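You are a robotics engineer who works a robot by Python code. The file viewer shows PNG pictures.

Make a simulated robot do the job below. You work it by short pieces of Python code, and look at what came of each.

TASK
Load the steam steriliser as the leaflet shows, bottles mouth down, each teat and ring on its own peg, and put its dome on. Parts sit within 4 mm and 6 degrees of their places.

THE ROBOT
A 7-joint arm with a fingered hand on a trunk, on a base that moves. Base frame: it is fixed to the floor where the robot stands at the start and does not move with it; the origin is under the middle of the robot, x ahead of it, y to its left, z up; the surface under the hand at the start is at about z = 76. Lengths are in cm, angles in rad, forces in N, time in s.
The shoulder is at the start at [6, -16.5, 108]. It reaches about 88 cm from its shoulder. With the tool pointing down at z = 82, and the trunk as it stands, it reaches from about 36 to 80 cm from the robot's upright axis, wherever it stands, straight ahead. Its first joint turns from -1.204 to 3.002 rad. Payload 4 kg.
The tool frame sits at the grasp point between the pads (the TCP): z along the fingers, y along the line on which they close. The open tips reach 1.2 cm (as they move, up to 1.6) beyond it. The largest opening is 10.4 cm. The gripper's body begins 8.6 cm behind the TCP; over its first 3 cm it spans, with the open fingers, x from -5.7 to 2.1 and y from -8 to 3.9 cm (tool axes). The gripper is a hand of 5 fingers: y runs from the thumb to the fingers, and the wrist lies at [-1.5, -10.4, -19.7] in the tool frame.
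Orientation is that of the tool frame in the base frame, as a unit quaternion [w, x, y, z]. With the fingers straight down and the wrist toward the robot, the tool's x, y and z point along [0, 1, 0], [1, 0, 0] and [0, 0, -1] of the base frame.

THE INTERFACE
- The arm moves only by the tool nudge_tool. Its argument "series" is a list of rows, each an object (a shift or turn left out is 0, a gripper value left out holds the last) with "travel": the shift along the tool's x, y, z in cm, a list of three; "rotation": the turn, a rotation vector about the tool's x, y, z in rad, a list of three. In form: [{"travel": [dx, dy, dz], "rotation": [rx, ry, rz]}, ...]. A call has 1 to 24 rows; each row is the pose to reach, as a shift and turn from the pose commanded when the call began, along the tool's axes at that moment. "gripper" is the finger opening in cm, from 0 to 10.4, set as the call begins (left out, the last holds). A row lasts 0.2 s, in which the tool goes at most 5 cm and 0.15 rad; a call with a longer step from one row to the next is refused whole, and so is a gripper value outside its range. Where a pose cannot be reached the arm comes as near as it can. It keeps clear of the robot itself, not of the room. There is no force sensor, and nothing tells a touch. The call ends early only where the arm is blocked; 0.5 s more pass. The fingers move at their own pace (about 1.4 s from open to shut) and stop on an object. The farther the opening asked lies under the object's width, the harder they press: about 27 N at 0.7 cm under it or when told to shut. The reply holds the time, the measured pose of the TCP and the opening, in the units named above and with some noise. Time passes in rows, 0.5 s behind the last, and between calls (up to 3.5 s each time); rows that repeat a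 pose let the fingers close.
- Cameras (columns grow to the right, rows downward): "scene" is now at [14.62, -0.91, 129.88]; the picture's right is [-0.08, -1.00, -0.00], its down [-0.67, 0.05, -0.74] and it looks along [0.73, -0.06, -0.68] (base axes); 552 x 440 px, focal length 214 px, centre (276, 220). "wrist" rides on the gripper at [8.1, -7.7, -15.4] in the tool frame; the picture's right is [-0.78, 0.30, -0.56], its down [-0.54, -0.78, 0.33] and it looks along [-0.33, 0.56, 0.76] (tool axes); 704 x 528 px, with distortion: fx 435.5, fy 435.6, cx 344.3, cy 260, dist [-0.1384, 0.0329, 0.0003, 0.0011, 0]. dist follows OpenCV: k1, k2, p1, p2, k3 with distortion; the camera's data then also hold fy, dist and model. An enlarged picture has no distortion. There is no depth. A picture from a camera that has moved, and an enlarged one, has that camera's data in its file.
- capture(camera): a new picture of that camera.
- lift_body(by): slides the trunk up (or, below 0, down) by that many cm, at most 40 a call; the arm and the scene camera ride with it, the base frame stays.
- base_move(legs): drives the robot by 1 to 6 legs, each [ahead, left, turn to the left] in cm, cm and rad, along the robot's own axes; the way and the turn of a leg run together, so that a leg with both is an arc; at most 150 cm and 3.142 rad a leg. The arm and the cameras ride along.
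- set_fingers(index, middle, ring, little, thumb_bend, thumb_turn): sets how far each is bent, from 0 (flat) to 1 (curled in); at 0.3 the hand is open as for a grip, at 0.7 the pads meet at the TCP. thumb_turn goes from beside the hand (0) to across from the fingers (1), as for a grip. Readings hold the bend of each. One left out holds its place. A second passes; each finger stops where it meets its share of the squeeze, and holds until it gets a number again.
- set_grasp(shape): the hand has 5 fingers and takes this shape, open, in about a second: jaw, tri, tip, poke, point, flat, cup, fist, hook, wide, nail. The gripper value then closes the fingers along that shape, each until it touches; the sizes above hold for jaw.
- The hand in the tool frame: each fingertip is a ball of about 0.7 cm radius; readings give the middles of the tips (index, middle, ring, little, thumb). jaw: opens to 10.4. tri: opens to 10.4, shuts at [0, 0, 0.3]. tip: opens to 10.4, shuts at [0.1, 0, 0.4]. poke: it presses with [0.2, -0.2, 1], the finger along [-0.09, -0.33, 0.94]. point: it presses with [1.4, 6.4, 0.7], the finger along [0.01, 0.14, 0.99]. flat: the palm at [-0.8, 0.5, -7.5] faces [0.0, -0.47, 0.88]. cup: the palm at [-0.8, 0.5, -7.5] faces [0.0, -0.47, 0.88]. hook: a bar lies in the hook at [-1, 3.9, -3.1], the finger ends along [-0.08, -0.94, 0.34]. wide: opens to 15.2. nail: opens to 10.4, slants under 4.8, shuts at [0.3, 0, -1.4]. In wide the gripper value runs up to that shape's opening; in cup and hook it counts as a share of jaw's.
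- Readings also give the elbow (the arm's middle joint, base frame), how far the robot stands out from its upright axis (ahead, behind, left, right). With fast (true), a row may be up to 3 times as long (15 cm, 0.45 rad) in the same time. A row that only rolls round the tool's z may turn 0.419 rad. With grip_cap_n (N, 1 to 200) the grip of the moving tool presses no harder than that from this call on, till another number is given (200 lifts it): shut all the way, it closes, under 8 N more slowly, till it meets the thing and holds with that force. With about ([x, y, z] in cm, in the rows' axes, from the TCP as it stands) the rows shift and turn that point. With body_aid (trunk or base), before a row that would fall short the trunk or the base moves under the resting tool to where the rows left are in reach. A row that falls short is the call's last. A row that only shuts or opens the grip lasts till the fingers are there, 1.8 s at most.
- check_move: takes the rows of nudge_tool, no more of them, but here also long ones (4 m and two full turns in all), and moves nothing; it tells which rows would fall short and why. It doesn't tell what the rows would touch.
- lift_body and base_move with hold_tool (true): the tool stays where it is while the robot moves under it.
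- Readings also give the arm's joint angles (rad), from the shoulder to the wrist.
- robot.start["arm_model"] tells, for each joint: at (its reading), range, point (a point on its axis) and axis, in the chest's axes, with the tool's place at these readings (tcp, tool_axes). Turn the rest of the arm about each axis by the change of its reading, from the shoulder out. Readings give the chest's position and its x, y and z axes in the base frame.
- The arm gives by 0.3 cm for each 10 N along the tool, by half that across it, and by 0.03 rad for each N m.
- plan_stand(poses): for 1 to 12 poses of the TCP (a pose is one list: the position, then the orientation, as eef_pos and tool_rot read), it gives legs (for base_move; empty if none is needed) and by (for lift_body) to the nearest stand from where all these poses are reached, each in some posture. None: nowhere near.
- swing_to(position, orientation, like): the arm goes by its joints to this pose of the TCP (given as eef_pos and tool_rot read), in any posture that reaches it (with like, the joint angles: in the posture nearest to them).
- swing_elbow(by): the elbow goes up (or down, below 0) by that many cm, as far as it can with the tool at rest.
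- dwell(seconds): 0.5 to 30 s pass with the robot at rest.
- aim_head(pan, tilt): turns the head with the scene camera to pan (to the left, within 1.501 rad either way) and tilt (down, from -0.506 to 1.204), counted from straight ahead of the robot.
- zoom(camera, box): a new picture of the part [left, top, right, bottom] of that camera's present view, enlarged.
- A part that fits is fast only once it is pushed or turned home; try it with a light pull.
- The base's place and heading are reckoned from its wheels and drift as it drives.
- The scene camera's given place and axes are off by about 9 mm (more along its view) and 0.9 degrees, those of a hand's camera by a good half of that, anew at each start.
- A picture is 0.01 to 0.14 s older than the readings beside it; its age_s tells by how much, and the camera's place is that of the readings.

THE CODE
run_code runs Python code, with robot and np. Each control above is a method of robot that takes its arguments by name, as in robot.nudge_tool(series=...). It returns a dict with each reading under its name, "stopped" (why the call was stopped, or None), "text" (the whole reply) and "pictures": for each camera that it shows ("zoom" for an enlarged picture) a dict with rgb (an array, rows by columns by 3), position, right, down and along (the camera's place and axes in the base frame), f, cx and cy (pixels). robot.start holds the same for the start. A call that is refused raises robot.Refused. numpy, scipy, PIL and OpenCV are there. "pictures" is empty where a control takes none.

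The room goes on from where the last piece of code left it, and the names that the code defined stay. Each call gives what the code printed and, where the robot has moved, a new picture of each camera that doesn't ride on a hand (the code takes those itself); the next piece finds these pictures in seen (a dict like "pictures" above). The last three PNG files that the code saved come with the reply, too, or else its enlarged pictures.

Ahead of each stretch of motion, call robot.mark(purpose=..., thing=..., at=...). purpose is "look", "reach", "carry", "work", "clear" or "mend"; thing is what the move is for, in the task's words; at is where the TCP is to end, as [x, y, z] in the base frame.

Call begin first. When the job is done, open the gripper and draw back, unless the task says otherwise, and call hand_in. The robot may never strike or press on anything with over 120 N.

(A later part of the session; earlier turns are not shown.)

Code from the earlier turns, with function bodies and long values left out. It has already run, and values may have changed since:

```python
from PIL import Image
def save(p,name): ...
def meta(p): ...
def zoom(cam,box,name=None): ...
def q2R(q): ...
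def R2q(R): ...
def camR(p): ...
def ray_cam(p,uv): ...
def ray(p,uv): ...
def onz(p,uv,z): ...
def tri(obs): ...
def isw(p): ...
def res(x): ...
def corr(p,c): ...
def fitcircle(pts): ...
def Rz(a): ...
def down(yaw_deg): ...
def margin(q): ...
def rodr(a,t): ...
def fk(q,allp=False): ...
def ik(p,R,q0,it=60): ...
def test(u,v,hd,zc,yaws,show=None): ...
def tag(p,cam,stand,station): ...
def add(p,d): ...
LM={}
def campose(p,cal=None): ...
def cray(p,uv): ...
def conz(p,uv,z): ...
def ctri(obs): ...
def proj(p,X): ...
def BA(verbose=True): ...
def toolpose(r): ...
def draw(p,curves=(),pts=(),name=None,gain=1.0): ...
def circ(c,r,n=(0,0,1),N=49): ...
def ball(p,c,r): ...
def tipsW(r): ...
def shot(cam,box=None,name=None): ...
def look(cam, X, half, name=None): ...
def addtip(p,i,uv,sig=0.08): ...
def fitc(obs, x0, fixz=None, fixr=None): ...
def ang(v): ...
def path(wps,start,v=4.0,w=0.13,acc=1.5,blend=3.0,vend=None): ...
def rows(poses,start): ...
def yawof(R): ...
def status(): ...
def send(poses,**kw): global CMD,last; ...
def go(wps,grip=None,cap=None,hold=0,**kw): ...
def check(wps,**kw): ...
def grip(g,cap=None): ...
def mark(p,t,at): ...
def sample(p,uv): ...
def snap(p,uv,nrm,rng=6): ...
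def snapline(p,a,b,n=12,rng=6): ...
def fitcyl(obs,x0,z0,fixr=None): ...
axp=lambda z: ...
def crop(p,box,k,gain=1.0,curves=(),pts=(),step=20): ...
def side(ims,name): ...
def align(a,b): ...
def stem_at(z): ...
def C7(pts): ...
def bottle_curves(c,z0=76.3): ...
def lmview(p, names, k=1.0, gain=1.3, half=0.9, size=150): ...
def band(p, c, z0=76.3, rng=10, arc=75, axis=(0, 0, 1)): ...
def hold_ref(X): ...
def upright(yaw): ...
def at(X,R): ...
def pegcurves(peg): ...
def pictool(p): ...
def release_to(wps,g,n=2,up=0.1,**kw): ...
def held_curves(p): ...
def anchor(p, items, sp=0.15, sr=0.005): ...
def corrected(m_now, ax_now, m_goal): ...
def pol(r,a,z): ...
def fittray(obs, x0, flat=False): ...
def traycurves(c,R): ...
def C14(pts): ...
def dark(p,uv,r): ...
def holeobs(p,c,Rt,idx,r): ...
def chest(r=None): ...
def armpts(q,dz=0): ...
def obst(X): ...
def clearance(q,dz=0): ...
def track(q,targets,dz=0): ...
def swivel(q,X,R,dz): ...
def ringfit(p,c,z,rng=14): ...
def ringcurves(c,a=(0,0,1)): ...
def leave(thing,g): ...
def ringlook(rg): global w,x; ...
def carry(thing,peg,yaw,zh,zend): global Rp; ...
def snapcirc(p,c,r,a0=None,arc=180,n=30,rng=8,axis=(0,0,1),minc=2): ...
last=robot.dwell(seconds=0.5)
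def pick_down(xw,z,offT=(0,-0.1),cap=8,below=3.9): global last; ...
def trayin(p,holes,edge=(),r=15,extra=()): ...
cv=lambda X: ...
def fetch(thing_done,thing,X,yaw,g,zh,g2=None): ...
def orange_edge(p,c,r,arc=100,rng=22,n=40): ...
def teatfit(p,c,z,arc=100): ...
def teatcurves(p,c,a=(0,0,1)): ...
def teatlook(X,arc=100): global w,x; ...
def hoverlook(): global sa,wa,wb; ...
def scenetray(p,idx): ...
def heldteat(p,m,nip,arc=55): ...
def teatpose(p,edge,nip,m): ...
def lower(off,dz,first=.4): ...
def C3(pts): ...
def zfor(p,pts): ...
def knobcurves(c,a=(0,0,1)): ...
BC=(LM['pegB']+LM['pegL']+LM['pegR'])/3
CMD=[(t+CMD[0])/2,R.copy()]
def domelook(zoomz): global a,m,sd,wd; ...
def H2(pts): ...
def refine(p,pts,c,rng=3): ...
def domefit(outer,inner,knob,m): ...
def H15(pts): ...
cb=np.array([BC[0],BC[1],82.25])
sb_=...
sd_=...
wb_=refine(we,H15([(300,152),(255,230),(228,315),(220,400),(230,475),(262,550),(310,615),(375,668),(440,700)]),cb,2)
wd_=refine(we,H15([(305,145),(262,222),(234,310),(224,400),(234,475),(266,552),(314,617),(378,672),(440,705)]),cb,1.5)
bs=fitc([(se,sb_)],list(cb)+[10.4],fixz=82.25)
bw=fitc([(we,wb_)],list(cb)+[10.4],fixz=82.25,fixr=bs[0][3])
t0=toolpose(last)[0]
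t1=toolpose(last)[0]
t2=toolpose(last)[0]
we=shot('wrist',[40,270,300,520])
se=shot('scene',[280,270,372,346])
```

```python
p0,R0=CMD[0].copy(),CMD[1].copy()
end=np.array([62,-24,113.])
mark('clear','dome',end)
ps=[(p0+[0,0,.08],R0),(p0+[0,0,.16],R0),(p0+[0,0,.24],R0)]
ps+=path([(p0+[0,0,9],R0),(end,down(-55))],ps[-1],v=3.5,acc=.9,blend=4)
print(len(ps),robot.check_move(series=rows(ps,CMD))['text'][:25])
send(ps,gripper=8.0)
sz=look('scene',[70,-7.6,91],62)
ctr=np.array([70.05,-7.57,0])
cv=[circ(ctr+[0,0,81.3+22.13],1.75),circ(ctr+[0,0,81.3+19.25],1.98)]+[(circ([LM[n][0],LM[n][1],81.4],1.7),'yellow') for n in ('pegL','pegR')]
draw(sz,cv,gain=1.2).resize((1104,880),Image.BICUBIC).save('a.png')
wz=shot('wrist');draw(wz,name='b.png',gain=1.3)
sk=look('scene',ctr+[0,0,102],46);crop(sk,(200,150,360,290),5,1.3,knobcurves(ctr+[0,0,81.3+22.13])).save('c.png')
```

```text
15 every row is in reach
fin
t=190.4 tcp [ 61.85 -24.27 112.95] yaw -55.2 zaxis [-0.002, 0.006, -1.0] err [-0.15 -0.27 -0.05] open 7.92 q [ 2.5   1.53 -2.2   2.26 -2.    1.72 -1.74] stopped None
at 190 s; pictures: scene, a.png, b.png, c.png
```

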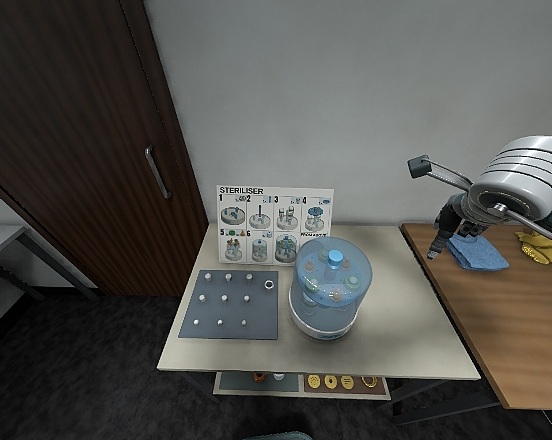

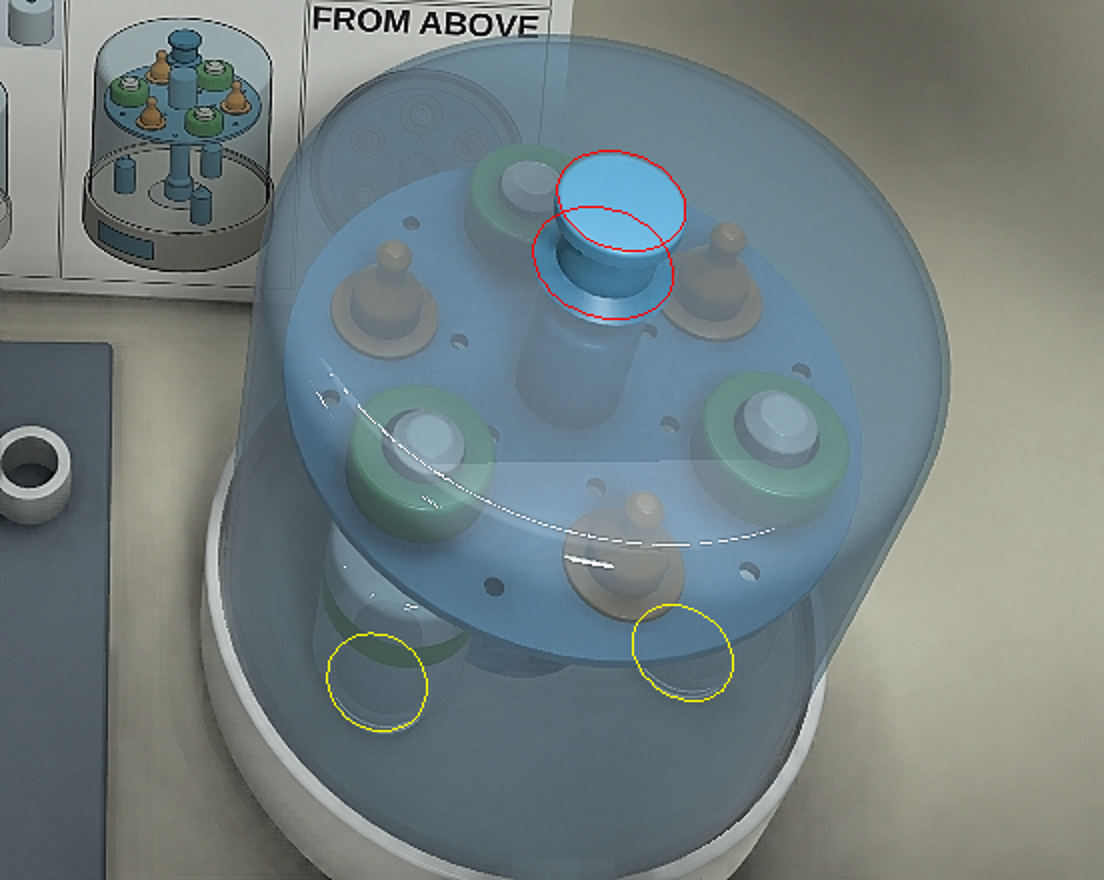

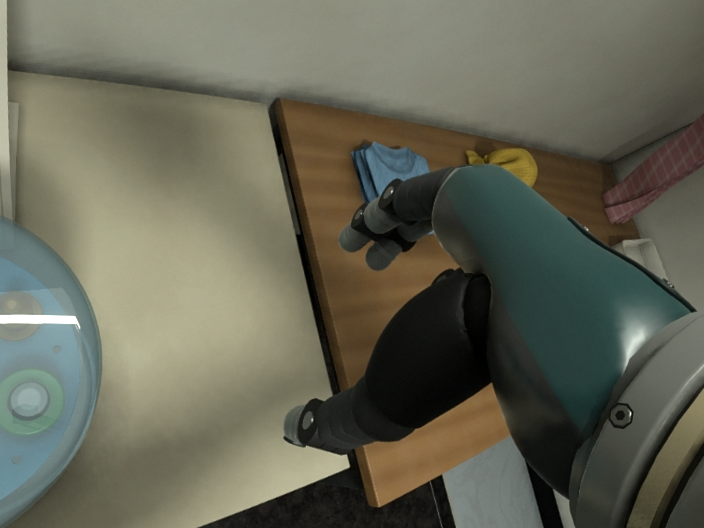

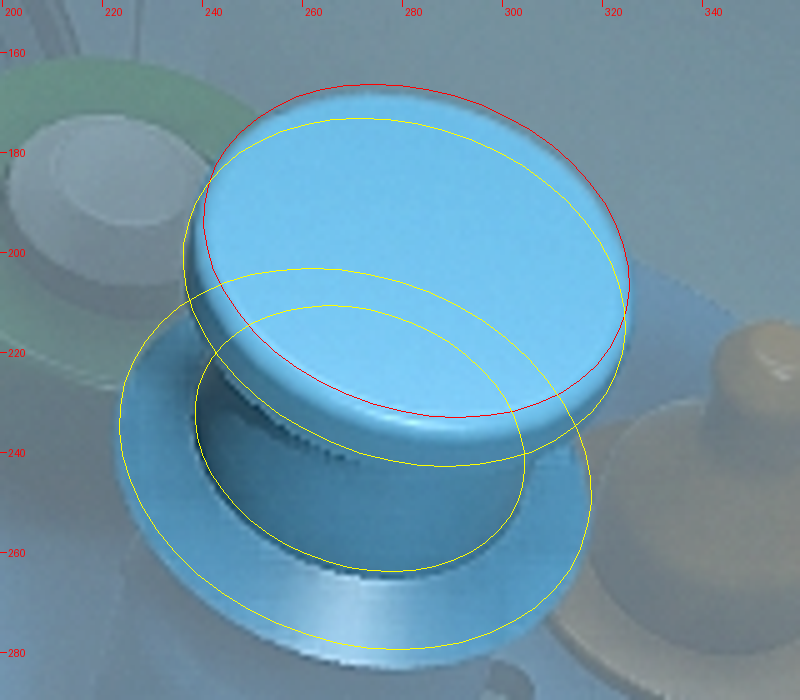

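Request:
hand_in()

```text
Handed in.
```

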